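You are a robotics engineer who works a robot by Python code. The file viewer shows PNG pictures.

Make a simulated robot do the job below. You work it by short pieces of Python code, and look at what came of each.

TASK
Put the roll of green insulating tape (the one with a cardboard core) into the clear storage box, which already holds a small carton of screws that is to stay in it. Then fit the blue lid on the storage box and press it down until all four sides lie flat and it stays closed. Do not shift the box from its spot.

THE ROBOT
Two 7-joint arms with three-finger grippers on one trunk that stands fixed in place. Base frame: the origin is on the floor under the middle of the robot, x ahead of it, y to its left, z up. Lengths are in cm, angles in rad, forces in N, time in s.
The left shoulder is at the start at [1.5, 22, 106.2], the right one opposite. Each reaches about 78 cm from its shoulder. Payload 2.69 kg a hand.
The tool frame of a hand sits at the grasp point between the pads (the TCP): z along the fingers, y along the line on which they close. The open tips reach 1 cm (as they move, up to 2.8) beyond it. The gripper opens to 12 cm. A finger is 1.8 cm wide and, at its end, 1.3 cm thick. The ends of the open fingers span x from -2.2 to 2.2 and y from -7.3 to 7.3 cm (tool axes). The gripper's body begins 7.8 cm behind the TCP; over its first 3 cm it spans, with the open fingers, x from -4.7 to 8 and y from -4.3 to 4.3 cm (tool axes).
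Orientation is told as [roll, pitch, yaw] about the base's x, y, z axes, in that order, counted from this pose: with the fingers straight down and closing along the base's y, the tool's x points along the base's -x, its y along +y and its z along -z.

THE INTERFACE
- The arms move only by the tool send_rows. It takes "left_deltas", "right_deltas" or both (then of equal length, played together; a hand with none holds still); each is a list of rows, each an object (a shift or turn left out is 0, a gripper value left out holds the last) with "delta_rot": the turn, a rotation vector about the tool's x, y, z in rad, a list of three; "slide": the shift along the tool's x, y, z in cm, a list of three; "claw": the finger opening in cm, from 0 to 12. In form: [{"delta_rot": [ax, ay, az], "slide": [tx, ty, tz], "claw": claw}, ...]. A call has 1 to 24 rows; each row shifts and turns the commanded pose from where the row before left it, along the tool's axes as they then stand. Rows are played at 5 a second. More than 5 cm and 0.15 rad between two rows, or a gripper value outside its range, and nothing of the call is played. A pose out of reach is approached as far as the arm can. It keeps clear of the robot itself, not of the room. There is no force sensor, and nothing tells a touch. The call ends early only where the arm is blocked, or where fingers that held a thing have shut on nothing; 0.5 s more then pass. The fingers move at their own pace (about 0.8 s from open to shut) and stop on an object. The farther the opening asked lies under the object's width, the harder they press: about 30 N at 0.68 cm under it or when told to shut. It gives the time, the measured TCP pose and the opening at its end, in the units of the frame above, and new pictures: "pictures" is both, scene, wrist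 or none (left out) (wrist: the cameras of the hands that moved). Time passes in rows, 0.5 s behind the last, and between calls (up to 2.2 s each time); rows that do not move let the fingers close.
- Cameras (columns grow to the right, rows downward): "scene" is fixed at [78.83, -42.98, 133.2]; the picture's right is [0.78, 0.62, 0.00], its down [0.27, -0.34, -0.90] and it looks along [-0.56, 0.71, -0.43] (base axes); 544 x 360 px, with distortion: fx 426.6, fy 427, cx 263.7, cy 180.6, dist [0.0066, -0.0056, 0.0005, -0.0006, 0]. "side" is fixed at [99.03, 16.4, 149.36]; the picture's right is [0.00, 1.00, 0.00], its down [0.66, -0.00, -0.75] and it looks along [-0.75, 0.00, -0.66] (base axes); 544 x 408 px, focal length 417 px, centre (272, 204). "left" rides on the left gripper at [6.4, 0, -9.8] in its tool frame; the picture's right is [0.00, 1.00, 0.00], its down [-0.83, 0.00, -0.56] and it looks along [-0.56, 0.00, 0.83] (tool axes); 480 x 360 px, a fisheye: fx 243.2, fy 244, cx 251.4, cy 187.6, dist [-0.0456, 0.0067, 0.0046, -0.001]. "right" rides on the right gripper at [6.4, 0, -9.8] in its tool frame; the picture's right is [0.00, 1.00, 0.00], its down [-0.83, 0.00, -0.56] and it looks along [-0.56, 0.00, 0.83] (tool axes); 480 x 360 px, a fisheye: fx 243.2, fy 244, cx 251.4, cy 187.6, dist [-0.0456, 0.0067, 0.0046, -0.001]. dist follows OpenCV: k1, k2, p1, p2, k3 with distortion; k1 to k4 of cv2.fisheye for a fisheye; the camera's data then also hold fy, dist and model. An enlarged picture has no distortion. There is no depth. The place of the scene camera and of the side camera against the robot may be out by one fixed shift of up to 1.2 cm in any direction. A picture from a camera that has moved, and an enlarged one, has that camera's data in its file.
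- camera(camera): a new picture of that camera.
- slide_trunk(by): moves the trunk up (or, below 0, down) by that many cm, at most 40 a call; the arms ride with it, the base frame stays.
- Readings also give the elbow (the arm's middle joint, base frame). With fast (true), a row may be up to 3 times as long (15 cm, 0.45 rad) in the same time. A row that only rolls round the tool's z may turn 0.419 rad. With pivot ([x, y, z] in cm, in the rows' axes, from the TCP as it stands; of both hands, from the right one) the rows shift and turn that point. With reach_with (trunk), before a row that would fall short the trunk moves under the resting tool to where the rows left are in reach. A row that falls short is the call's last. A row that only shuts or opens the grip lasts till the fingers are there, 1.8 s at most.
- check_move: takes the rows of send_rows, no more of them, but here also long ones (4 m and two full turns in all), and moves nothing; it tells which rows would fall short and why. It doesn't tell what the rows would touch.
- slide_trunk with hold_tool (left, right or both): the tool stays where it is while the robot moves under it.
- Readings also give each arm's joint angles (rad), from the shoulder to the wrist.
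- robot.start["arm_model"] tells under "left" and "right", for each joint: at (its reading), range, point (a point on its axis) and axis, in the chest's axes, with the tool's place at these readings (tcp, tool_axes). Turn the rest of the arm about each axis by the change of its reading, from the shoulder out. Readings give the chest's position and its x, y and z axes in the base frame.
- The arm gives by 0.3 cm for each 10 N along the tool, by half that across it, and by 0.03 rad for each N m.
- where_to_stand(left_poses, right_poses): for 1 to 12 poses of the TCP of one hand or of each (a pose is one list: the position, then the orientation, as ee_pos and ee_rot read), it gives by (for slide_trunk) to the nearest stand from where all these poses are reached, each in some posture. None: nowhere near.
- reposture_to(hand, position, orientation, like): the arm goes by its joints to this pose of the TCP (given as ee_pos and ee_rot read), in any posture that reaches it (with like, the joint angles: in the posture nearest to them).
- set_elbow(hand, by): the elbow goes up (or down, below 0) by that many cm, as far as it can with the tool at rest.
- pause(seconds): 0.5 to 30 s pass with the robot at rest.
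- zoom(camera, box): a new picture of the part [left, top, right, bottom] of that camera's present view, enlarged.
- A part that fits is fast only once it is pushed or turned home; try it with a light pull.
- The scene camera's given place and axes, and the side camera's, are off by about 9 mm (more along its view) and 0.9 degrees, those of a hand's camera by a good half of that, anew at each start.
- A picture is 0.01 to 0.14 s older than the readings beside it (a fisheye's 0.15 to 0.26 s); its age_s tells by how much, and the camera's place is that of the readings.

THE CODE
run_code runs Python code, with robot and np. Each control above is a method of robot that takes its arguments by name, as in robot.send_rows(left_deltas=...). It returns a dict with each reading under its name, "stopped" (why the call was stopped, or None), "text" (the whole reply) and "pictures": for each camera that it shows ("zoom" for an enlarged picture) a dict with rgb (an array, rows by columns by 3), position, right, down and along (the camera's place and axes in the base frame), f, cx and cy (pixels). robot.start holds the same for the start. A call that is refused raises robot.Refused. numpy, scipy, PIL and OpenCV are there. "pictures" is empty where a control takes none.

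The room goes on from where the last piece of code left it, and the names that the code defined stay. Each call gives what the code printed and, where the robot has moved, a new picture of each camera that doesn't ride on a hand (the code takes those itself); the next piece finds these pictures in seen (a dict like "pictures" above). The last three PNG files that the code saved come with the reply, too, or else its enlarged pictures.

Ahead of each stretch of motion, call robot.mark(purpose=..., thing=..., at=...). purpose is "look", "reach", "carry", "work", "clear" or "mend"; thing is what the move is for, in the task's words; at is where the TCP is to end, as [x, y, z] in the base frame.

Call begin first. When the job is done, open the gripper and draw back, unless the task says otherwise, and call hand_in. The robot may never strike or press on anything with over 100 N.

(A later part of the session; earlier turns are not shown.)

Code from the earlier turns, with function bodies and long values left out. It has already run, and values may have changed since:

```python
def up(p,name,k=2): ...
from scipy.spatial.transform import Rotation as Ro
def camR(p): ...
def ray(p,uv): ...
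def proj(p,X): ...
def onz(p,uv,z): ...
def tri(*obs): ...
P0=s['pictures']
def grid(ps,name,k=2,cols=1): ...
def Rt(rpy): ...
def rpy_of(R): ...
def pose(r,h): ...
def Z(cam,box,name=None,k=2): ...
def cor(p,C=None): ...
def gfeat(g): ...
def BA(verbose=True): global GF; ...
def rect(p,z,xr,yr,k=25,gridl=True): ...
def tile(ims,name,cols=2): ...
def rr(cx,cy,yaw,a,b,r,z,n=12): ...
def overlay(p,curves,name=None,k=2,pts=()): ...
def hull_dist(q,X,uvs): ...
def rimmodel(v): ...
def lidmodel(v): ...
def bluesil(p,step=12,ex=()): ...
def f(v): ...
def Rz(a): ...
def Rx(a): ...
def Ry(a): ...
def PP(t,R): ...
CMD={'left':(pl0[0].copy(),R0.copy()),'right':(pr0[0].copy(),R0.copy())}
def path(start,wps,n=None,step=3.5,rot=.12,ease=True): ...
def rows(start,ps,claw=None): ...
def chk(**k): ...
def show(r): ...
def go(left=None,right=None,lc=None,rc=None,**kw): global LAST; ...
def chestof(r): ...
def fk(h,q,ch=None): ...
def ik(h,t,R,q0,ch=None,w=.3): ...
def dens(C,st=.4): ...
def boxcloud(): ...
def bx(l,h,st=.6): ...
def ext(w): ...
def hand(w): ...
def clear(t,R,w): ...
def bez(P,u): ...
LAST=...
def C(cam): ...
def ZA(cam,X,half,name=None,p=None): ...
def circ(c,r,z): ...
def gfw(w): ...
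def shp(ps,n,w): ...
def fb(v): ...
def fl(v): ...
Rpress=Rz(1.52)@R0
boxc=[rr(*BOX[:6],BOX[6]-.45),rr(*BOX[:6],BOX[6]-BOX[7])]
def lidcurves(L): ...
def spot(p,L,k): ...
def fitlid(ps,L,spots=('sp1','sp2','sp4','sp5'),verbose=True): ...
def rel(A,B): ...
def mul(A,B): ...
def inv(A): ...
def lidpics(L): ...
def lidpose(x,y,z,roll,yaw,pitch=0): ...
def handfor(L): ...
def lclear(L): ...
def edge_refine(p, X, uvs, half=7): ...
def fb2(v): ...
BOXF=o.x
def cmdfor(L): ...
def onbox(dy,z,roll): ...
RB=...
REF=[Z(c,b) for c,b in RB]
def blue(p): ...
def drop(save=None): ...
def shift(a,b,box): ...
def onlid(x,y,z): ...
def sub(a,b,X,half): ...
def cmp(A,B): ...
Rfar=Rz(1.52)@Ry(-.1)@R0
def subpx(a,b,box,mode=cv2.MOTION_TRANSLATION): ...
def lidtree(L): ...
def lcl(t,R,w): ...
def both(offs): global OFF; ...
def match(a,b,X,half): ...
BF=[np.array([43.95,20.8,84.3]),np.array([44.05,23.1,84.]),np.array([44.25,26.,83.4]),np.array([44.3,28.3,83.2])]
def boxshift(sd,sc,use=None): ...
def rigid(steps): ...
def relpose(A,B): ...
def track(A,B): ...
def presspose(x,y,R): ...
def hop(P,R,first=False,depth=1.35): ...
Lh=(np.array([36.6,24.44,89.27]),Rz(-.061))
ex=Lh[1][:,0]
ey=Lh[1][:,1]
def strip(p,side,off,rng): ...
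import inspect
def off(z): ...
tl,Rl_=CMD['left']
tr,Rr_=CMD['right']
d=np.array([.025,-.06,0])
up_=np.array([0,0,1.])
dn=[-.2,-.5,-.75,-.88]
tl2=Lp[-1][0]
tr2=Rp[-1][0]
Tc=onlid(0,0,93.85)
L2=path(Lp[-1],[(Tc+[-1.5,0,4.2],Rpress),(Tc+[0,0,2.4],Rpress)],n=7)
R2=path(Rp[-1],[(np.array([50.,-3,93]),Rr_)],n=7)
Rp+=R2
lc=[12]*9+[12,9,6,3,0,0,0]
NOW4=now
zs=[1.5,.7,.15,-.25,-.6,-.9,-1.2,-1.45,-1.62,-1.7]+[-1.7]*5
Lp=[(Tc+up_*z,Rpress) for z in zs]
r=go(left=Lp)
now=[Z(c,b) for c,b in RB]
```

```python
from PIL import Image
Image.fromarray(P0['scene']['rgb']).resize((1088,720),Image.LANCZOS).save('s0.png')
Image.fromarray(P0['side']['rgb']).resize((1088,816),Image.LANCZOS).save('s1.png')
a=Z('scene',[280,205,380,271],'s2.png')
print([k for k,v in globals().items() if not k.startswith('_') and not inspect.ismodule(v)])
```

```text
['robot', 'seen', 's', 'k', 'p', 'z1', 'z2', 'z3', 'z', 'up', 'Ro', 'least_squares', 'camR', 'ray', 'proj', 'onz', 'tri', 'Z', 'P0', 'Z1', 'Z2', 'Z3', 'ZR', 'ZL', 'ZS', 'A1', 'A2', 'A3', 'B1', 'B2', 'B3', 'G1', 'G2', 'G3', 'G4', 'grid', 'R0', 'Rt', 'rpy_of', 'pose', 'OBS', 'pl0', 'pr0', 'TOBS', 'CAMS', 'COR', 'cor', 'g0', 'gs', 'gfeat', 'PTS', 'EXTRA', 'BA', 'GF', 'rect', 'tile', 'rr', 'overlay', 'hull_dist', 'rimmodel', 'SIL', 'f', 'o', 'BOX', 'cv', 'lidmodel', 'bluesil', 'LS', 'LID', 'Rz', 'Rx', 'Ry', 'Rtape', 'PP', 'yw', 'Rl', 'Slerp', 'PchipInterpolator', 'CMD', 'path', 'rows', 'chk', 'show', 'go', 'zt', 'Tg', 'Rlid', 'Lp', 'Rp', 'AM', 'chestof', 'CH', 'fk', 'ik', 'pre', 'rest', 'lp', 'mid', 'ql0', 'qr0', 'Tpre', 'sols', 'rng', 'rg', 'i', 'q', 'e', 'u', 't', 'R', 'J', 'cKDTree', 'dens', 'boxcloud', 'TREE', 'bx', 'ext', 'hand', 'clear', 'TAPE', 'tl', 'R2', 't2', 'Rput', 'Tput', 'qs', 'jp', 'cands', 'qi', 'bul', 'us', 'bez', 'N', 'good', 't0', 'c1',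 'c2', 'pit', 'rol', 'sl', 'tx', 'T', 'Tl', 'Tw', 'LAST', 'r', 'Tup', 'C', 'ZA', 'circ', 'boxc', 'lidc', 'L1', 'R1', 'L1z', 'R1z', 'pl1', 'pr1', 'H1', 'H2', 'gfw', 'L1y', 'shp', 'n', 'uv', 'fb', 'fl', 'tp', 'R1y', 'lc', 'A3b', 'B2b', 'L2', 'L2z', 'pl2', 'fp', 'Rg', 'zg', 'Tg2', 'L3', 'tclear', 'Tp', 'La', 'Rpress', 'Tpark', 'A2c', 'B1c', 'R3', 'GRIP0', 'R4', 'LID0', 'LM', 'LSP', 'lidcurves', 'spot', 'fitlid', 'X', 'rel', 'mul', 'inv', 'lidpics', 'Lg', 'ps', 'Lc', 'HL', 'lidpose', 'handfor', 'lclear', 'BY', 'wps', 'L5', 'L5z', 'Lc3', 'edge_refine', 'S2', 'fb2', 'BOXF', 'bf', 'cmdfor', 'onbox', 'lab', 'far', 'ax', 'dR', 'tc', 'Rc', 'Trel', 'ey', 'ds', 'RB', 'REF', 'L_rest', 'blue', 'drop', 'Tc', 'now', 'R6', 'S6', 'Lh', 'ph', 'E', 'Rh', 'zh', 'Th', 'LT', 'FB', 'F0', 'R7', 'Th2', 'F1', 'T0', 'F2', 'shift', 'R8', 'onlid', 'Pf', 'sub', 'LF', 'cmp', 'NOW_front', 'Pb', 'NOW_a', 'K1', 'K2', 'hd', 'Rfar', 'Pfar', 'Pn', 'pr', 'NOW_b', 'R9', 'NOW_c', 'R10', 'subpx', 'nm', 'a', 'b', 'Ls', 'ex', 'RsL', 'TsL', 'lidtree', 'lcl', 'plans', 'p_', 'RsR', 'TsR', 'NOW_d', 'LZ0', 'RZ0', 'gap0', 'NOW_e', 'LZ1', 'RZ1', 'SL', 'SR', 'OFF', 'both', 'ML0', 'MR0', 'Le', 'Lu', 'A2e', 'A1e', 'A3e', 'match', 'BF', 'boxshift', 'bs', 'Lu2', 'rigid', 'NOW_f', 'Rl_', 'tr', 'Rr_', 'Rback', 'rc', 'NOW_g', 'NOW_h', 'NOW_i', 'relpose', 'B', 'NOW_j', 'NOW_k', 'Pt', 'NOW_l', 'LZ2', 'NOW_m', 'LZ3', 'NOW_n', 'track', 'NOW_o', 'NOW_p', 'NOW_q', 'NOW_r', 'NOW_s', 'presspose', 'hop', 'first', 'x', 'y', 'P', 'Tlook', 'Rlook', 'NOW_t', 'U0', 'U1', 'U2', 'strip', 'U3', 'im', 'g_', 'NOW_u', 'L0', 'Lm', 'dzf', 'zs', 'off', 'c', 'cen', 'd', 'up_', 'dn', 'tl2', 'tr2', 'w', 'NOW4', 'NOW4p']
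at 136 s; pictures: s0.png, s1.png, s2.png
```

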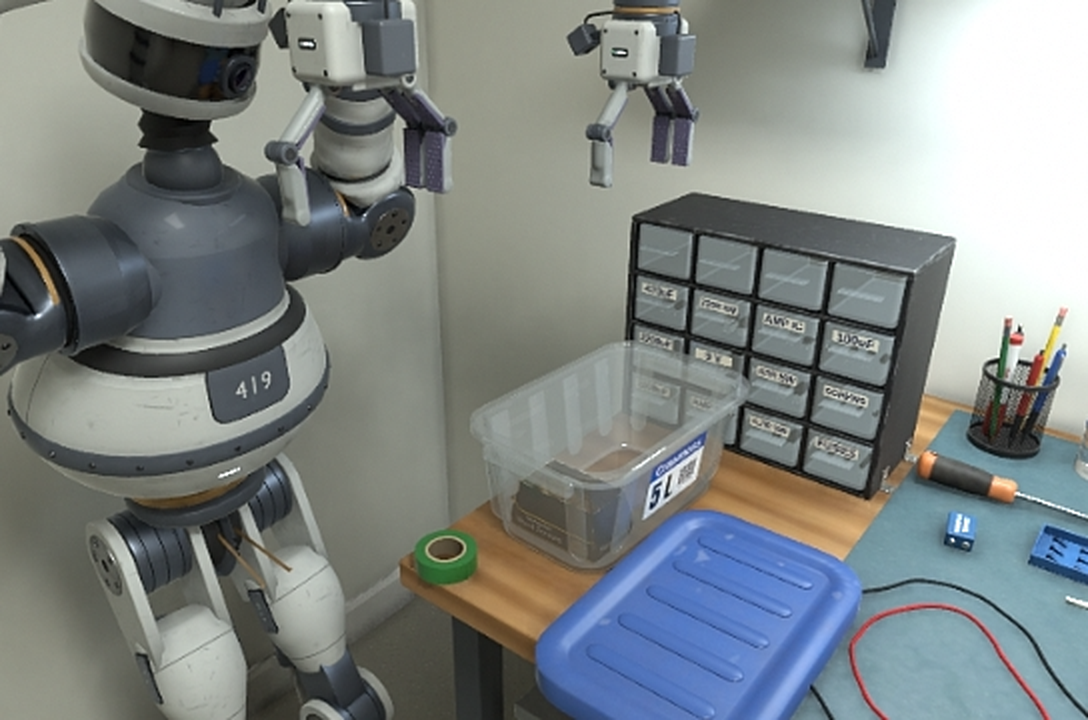

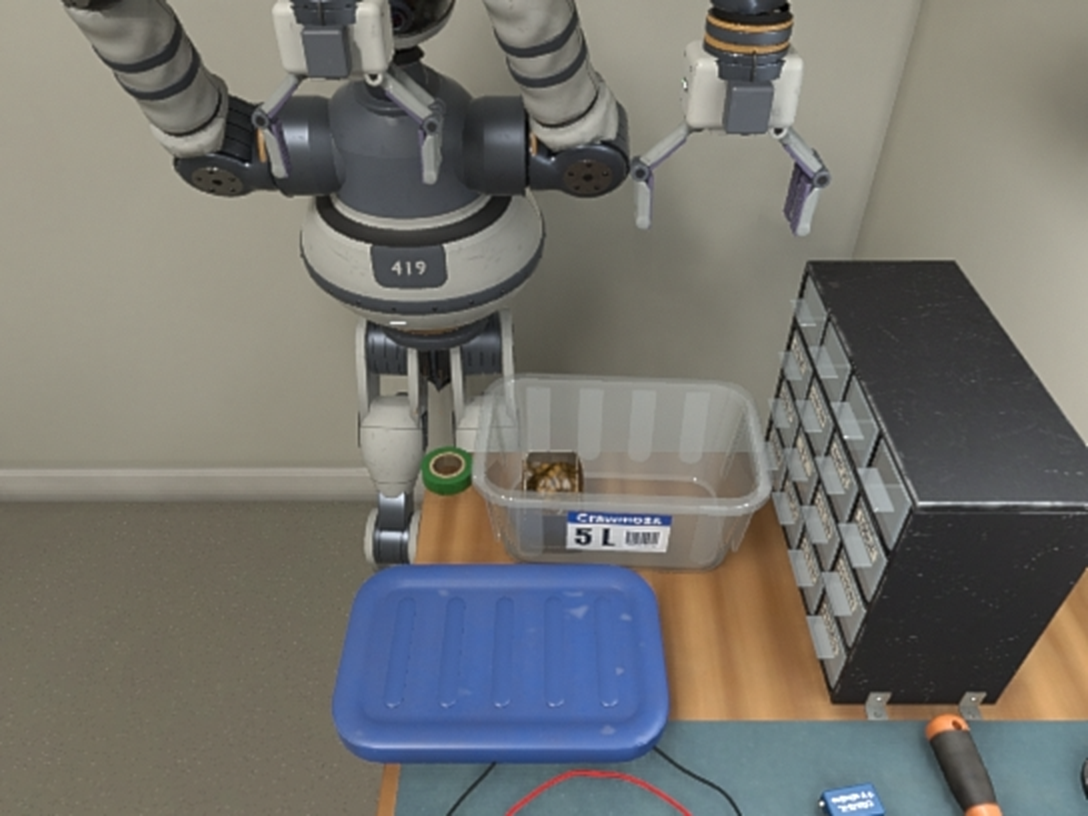

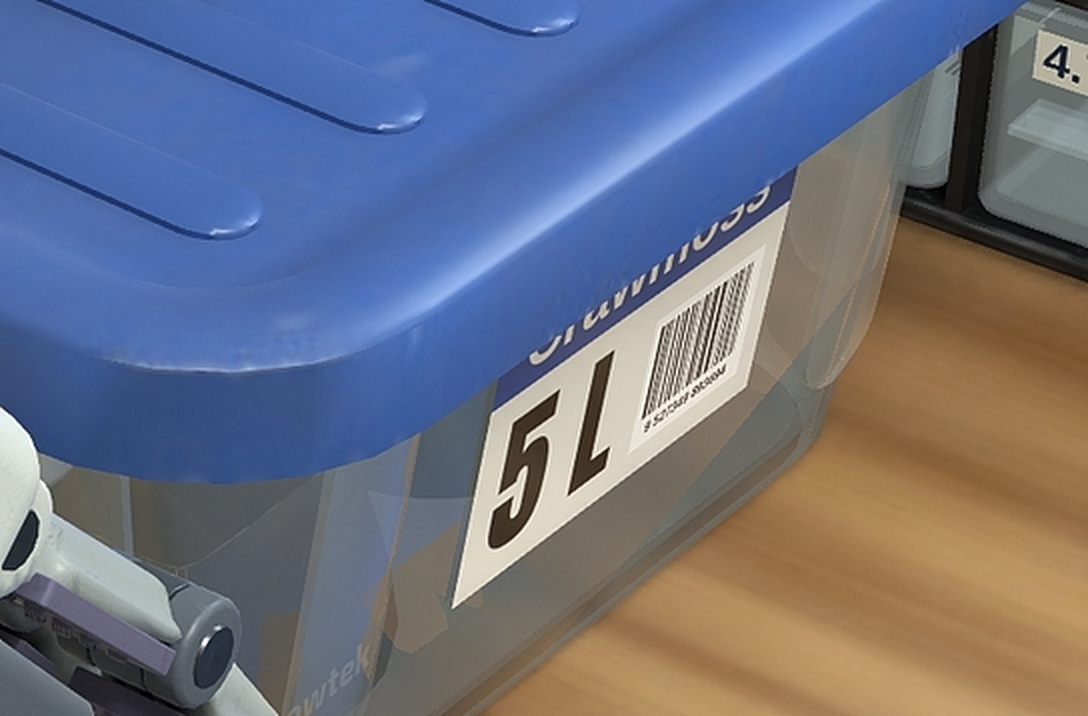

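```python
for k in ['NOW_front']+['NOW_'+c for c in 'abcdefghijklmnopqrstu']+['NOW4','NOW4p']:
    try: print(k,relpose(REF,globals()[k]))
    except Exception as e: print(k,'ERR',e)
```

```text
NOW_front lid on box: x 0.015 y -0.046 z -0.011 yaw -0.0004; box [ 0.008 -0.017 -0.    -0.   ] n (7, np.float64(0.04)),(5, np.float64(0.06))
NOW_a lid on box: x 0.008 y -0.051 z 0.002 yaw 0.0001; box [-0.002 -0.019 -0.    -0.001] n (14, np.float64(0.03)),(5, np.float64(0.01))
NOW_b lid on box: x 0.065 y -0.055 z 0.001 yaw 0.0005; box [ 0.009 -0.04   0.    -0.   ] n (13, np.float64(0.03)),(5, np.float64(0.01))
NOW_c lid on box: x 0.069 y -0.059 z 0.189 yaw 0.0016; box [ 0.008 -0.04   0.    -0.   ] n (12, np.float64(0.14)),(5, np.float64(0.02))
NOW_d lid on box: x 0.078 y -0.088 z 0.001 yaw 0.0012; box [ 0.008 -0.038 -0.    -0.   ] n (9, np.float64(0.1)),(4, np.float64(0.06))
NOW_e lid on box: x 0.102 y -0.099 z 0.085 yaw 0.0014; box [ 0.182 -0.062 -0.    -0.004] n (9, np.float64(0.08)),(5, np.float64(0.05))
NOW_f lid on box: x 0.078 y -0.032 z 0.084 yaw -0.0049; box [ 0.249 -0.069  0.    -0.008] n (10, np.float64(0.3)),(4, np.float64(0.04))
NOW_g lid on box: x 0.026 y -0.030 z -0.000 yaw -0.0038; box [ 0.249 -0.075 -0.    -0.007] n (11, np.float64(0.05)),(7, np.float64(0.07))
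NOW_h lid on box: x 0.091 y 0.021 z 0.002 yaw -0.0083; box [ 0.241 -0.122 -0.    -0.003] n (11, np.float64(0.04)),(6, np.float64(0.16))
NOW_i lid on box: x 0.077 y -0.012 z 0.001 yaw -0.0038; box [ 0.251 -0.088 -0.    -0.007] n (11, np.float64(0.05)),(7, np.float64(0.09))
NOW_j lid on box: x 0.075 y -0.022 z -0.003 yaw -0.0026; box [ 0.255 -0.088 -0.    -0.008] n (11, np.float64(0.06)),(7, np.float64(0.04))
NOW_k lid on box: x 0.080 y -0.026 z 0.001 yaw -0.0032; box [ 0.255 -0.096  0.    -0.008] n (12, np.float64(0.07)),(7, np.float64(0.09))
NOW_l lid on box: x -0.045 y -0.050 z -0.008 yaw 0.0012; box [ 0.254 -0.097 -0.    -0.008] n (7, np.float64(0.06)),(6, np.float64(0.09))
NOW_m lid on box: x -0.039 y -0.053 z 0.002 yaw 0.0014; box [ 0.255 -0.095  0.    -0.008] n (9, np.float64(0.07)),(7, np.float64(0.07))
NOW_n lid on box: x -0.038 y -0.054 z 0.042 yaw 0.0007; box [ 0.251 -0.09   0.    -0.009] n (9, np.float64(0.15)),(4, np.float64(0.04))
NOW_o lid on box: x 0.024 y 0.038 z 0.001 yaw -0.0025; box [ 0.241 -0.112  0.    -0.006] n (13, np.float64(0.04)),(6, np.float64(0.1))
NOW_p lid on box: x 0.024 y 0.041 z -0.003 yaw -0.0030; box [ 0.245 -0.132 -0.    -0.005] n (13, np.float64(0.07)),(6, np.float64(0.07))
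NOW_q lid on box: x 0.025 y 0.033 z 0.004 yaw -0.0029; box [ 0.244 -0.131  0.    -0.005] n (8, np.float64(0.05)),(6, np.float64(0.11))
NOW_r lid on box: x 0.025 y 0.033 z 0.004 yaw -0.0027; box [ 0.244 -0.131  0.    -0.005] n (8, np.float64(0.08)),(6, np.float64(0.11))
NOW_s lid on box: x -0.041 y -0.023 z -0.006 yaw 0.0013; box [ 0.251 -0.102  0.    -0.009] n (8, np.float64(0.07)),(6, np.float64(0.04))
NOW_t lid on box: x -0.043 y -0.018 z 0.001 yaw 0.0013; box [ 0.238 -0.133  0.    -0.007] n (13, np.float64(0.03)),(7, np.float64(0.06))
NOW_u lid on box: x 0.006 y -0.050 z 0.035 yaw 0.0037; box [ 0.238 -0.134  0.    -0.007] n (10, np.float64(0.07)),(4, np.float64(0.04))
NOW4 lid on box: x 0.016 y -0.036 z 0.001 yaw -0.0016; box [ 0.23  -0.162  0.    -0.003] n (13, np.float64(0.05)),(6, np.float64(0.14))
NOW4p lid on box: x 0.085 y 0.015 z -0.001 yaw -0.0070; box [ 0.226 -0.205  0.     0.002] n (13, np.float64(0.07)),(6, np.float64(0.26))
at 136 s; pictures: none, as the robot has not moved
```

```python
for k in ['Pf','Pb','Pfar','Pn','Pt','Tc']:
    v=np.array(globals()[k],float)
    print(k,v, np.round(Lh[1].T@(v-Lh[0]),2) if v.shape==(3,) else '')
print(rpy_of(Rfar),rpy_of(Rpress))
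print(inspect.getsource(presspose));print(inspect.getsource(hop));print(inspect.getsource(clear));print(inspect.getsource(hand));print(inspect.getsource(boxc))
print(BF);print(BOXF)
print(CMD['left'][0],rpy_of(CMD['left'][1]),CMD['right'][0])
```

```text
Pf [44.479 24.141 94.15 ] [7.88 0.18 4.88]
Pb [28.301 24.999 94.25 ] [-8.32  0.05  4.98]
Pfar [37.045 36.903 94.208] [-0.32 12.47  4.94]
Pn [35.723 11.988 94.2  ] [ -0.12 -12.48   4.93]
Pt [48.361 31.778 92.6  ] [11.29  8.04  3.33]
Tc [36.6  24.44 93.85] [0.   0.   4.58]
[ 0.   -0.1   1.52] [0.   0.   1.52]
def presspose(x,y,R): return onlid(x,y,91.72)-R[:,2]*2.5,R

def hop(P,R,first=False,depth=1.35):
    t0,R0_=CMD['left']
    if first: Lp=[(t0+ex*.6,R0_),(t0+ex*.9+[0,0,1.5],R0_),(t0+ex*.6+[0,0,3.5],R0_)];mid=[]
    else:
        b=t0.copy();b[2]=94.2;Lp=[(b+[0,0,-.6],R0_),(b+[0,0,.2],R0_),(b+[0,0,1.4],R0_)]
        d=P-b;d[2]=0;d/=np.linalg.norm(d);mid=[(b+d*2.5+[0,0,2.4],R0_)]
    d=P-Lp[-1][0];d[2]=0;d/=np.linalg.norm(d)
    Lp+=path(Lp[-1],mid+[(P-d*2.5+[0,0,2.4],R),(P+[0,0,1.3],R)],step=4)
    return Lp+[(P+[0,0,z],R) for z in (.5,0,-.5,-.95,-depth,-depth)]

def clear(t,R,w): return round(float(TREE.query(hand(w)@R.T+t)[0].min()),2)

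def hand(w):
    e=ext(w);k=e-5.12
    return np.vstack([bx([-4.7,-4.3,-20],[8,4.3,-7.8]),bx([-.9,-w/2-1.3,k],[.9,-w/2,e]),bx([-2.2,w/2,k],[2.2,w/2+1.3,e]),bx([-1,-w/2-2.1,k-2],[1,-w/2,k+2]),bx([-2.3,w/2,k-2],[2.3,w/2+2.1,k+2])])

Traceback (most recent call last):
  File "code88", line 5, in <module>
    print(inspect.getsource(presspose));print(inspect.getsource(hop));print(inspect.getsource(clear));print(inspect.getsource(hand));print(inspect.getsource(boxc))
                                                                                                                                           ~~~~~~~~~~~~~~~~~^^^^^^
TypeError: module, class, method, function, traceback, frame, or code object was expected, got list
at 136 s; pictures: none, as the robot has not moved
```

```python
def hop2(P,R,first=False,depth=1.3):
    t0,R0_=CMD['left']
    b=t0.copy();b[2]=94.2
    Lp=[(b+[0,0,.2],R0_),(b+[0,0,1.2],R0_)] if first else [(b+[0,0,-.75],R0_),(b+[0,0,-.2],R0_),(b+[0,0,.4],R0_),(b+[0,0,1.4],R0_)]
    d=P-b;d[2]=0;d/=np.linalg.norm(d)
    Lp+=path(Lp[-1],[(b+d*2.5+[0,0,2.3],R0_),(P-d*2.5+[0,0,2.3],R),(P+[0,0,1.3],R)],step=4)
    return Lp+[(P+[0,0,z],R) for z in (.5,0,-.5,-.95,-depth,-depth)]
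SIDES={}
for i,(nm,x,y,R) in enumerate([('back',-7.9,0,Rpress),('far',0,12.6,Rfar),('front',7.9,0,Rpress),('near',0,-12.5,Rpress)]):
    P,R=presspose(x,y,R)
    Lp=hop2(P,R,first=(i==0))
    c=chk(left=Lp)
    if 'every' not in c: print(nm,c);break
    robot.mark(purpose='work',thing='blue lid',at=[float(v) for v in P])
    r=go(left=Lp)
    now=[Z(c,b) for c,b in RB];SIDES[nm]=now
    print(nm,relpose(REF,now))
    if r['stopped']: CMD['left']=pose(LAST,'left');break
```

```text
t 138.8 stopped None
left [28.71 24.9  94.21] err [-0.005 -0.022  1.29 ] rot err [ 0.002  0.005 -0.001] w 0.0 q [2.571, 1.098, 1.045, 2.243, -1.171, -1.529, 2.56] elbow [13.26, 46.88, 116.48]
right [49.74 -3.   92.6 ] err [-0.26  0.   -0.4 ] rot err [ 0.003  0.008 -0.004] w 3.96 q [2.115, 0.429, 1.016, 1.232, -0.389, -0.955, 0.323] elbow [27.75, -32.03, 114.32]
chest [-0.68, -0.04, 106.75] [0.9806, 0.0002, -0.196]
back lid on box: x 0.077 y 0.010 z -0.008 yaw -0.0066; box [ 0.222 -0.206  0.     0.002] n (15, np.float64(0.06)),(6, np.float64(0.3))
t 142.1 stopped None
left [37.12 36.68 94.2 ] err [-0.235 -0.087  1.292] rot err [ 0.008 -0.008  0.001] w 0.0 q [2.508, 1.121, 0.958, 1.806, -1.358, -1.625, 2.112] elbow [13.47, 47.13, 115.06]
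right [49.7  -3.01 92.47] err [-0.3  -0.01 -0.53] rot err [ 0.003  0.008 -0.004] w 3.96 q [2.11, 0.429, 1.016, 1.23, -0.389, -0.953, 0.323] elbow [27.46, -32.08, 114.49]
chest [-0.83, -0.03, 106.52] [0.9813, 0.0002, -0.1925]
far lid on box: x 0.082 y 0.019 z -0.013 yaw -0.0076; box [ 0.234 -0.215 -0.     0.002] n (13, np.float64(0.06)),(6, np.float64(0.21))
t 145.4 stopped None
left [44.47 23.87 94.2 ] err [-0.015 -0.088  1.28 ] rot err [-0.    -0.01   0.003] w 0.0 q [2.314, 0.717, 1.08, 1.534, -1.168, -1.477, 2.222] elbow [21.99, 39.2, 117.18]
right [49.72 -2.97 92.44] err [-0.28  0.03 -0.56] rot err [ 0.003  0.01  -0.004] w 3.96 q [2.112, 0.429, 1.016, 1.232, -0.389, -0.953, 0.323] elbow [27.46, -32.08, 114.49]
chest [-0.8, 0.0, 106.51] [0.9811, 0.0001, -0.1934]
front lid on box: x 0.118 y 0.019 z -0.011 yaw -0.0122; box [ 0.298 -0.242  0.     0.004] n (9, np.float64(0.06)),(6, np.float64(0.32))
t 148.7 stopped None
left [35.86 11.69 94.32] err [ 0.022 -0.273  1.4  ] rot err [-0.009  0.     0.005] w 0.0 q [2.388, 0.564, 1.141, 1.89, -1.086, -1.353, 2.684] elbow [23.07, 35.34, 120.33]
right [49.61 -2.95 92.54] err [-0.39  0.05 -0.46] rot err [ 0.002  0.007 -0.004] w 3.96 q [2.11, 0.429, 1.016, 1.23, -0.389, -0.953, 0.321] elbow [27.46, -32.08, 114.49]
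chest [-0.74, -0.06, 106.6] [0.9814, 0.0001, -0.1921]
near lid on box: x 0.120 y -0.036 z 0.142 yaw -0.0127; box [ 0.205 -0.29   0.     0.006] n (14, np.float64(0.18)),(6, np.float64(0.49))
at 149 s; pictures: scene, side, 680_zoom.png, 681_zoom.png, 682_zoom.png
```

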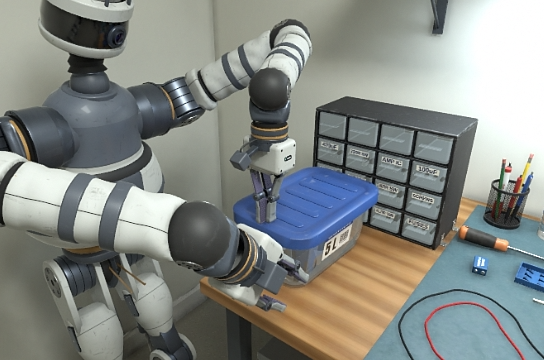

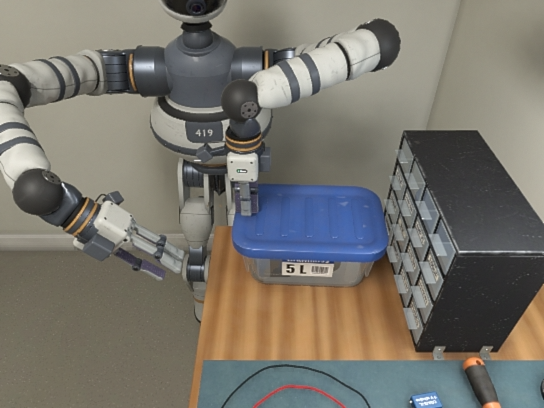

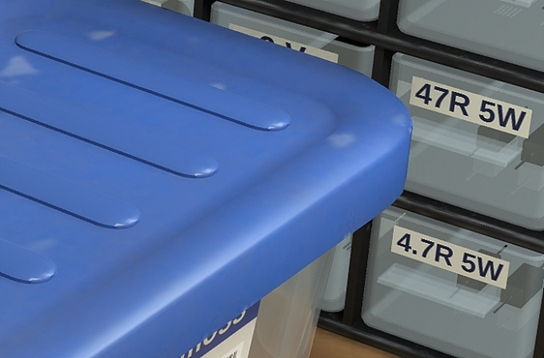

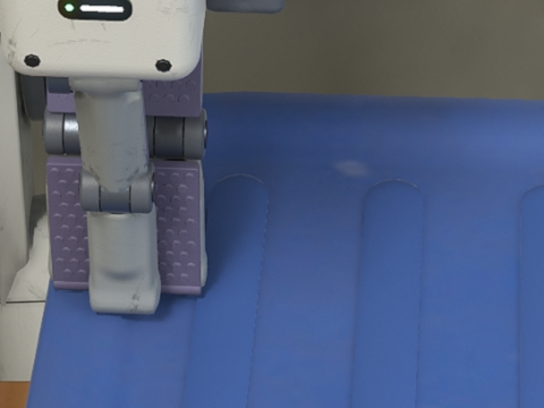

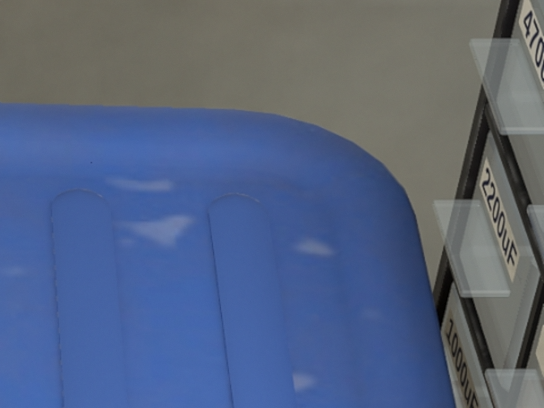

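```python
t0,R0_=CMD['left'];b=t0.copy();b[2]=94.22
Lp=[(b+ey*dy+up_*z,R0_) for dy,z in [(.1,-1.0),(.2,-.65),(.25,-.3),(.25,0.05),(.25,.5),(.25,1.5)]]
TL=np.array([33.,16.,107.])
L2=path(Lp[-1],[(b+[-.3,.6,5],R0_),(TL,R0_)],n=6)
tr,Rr_=CMD['right']
TR=np.array([45.,-14.,100.])
Rp=[(tr,Rr_)]*5+path((tr,Rr_),[(TR,Rr_)],n=7)
Lp+=L2
lc=[0]*7+[4,8,12,12,12];rc=[4]*6+[8,12,12,12,12,12]
c=chk(left=Lp,right=Rp);print(c)
if 'every' in c:
    robot.mark(purpose='clear',thing='blue lid',at=[float(v) for v in TL])
    r=go(left=Lp,right=Rp,lc=lc,rc=rc)
    now=[Z(c,b) for c,b in RB];FIN=now
    print(relpose(REF,now))
    boxshift(Z('side',[230,178,392,300]),Z('scene',[225,160,385,266]))
    Lm=fitlid(lidpics(Lh),Lh)
    a=Z('side',[215,165,405,307],'a.png'); b=Z('scene',[205,155,415,294],'b.png')
```

```text
every row is in reach
t 151.6 stopped None
left [ 33.05  16.   106.93] err [ 0.05  0.   -0.07] rot err [0.001 0.003 0.004] w 12.0 q [2.62, 0.668, 1.278, 1.787, -0.883, -1.691, 2.585] elbow [18.28, 37.92, 124.09]
right [ 44.65 -13.92  99.64] err [-0.35  0.08 -0.36] rot err [ 0.002  0.006 -0.007] w 11.99 q [2.393, 0.771, 0.937, 1.491, -0.417, -1.119, 0.337] elbow [20.72, -40.83, 117.86]
chest [-0.48, 0.05, 106.52] [0.9794, 0.0, -0.2019]
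lid on box: x 0.059 y 0.005 z 0.003 yaw 0.0011; box [ 0.249 -0.15   0.    -0.007] n (15, np.float64(0.07)),(7, np.float64(0.08))
box shift [ 0.249 -0.14  -0.008] 8 0.22
lid [36.716 24.447 89.283] rpy [ 0.003  0.005 -0.06 ] rms 0.046 [177, 195] [0.135 0.076 0.033 0.03  0.109 0.098 0.02  0.046]
at 152 s; pictures: scene, side, a.png, b.png
```

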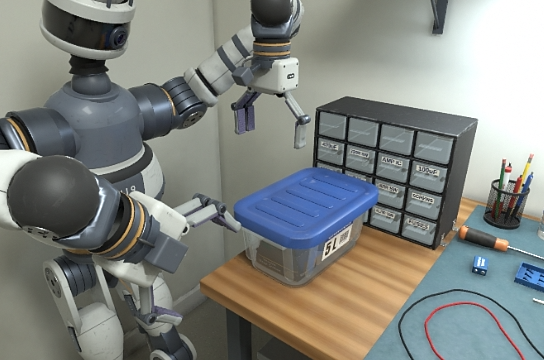

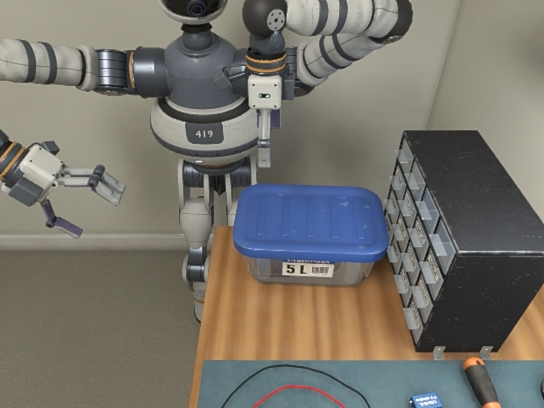

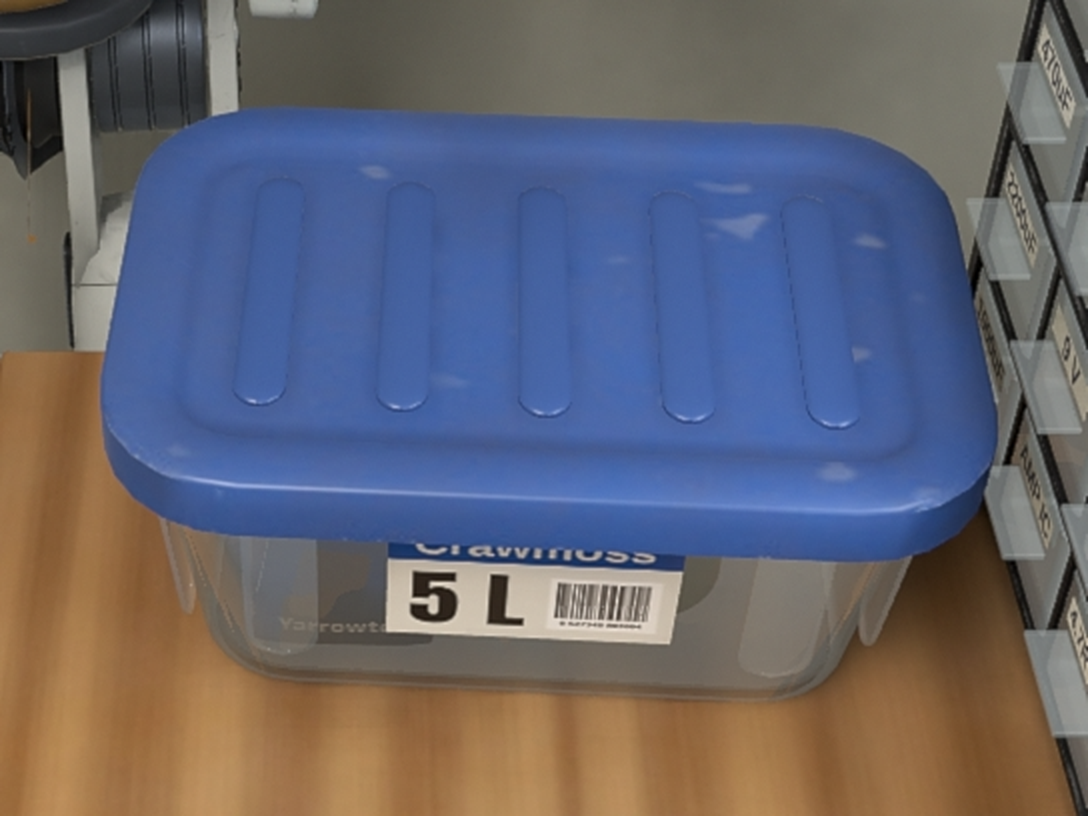

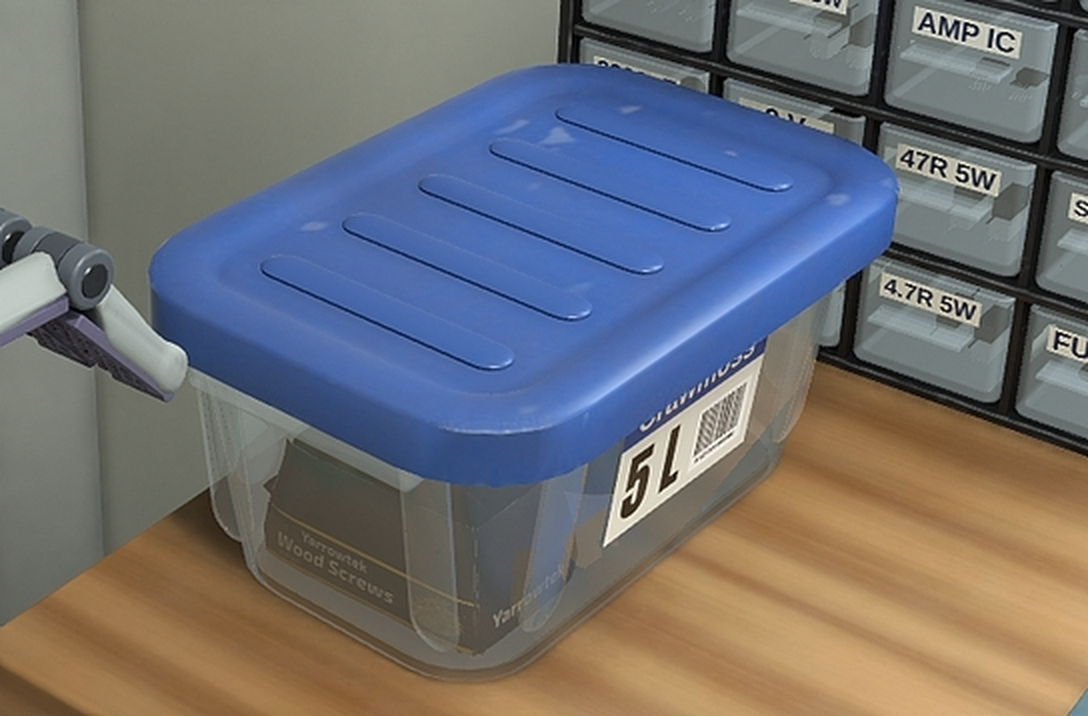

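```python
p=Z('side',[275,245,365,295])
im=p['rgb'].astype(float);g=im.mean(2,keepdims=True)
Image.fromarray(np.clip((g+(im-g)*3-60)*2.2,0,255).astype('uint8')).resize((im.shape[1]*2,im.shape[0]*2),Image.LANCZOS).save('t.png')
print(proj(cor(p),np.array([36.9,28.9,79.8]))*2)
p=C('right');up(p,'r.png',2)
```

```text
[632.003 241.681]
at 152 s; pictures: t.png, r.png
```

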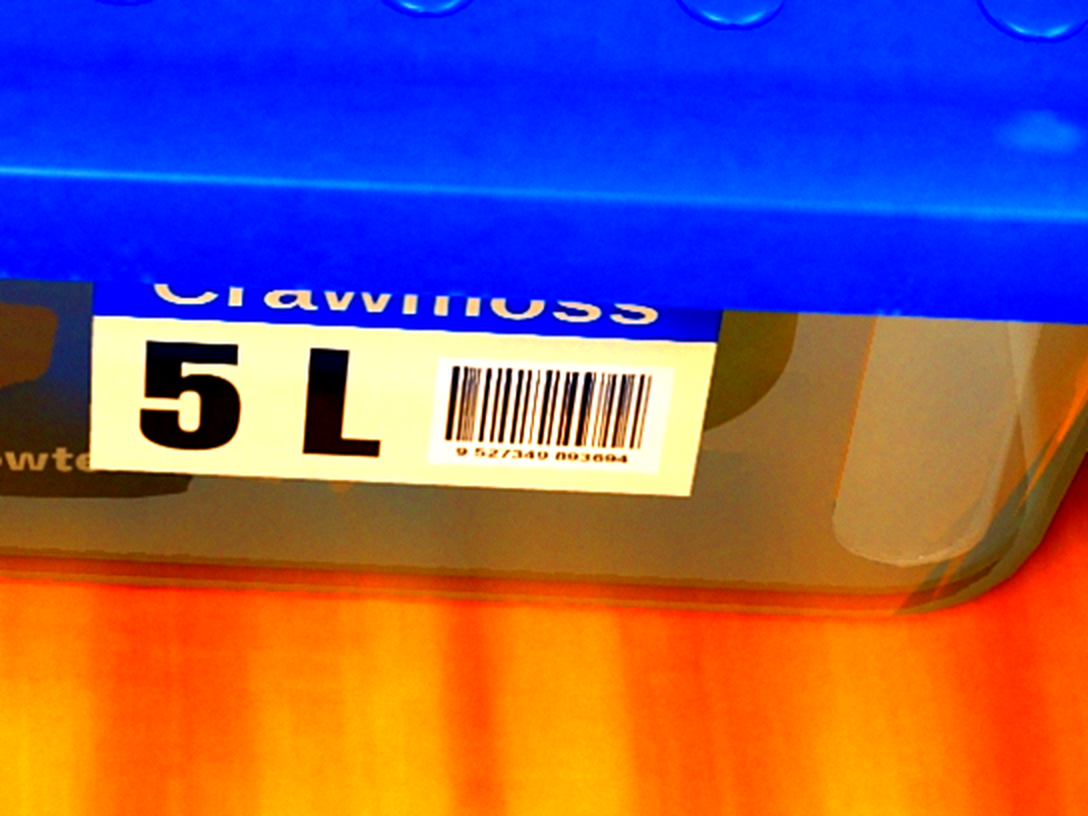

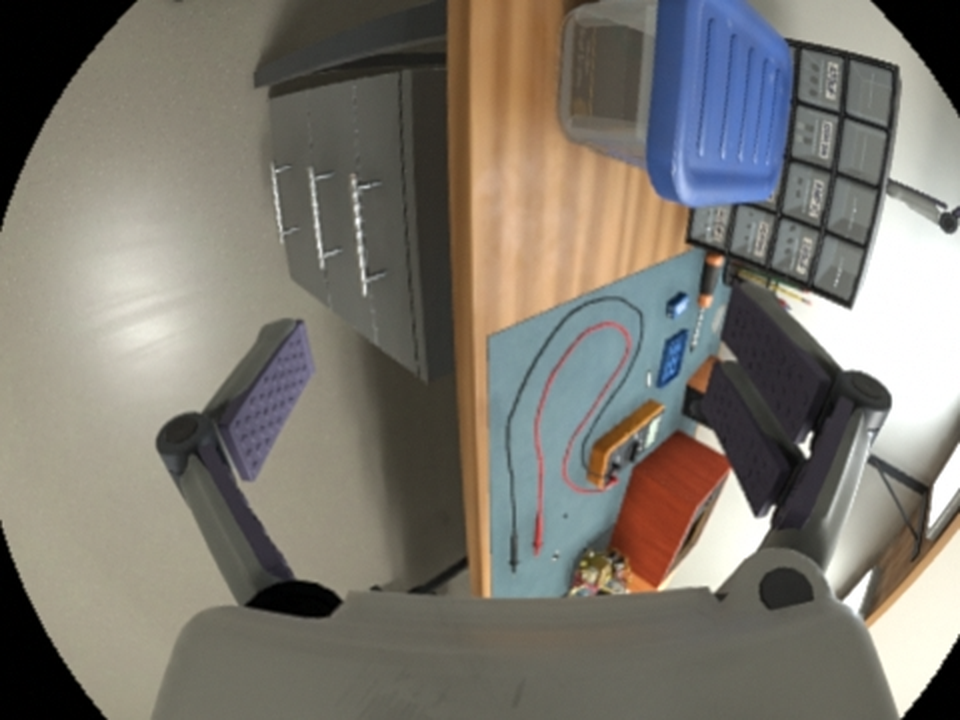

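Request:
hand_in()

```text
Handed in.
```

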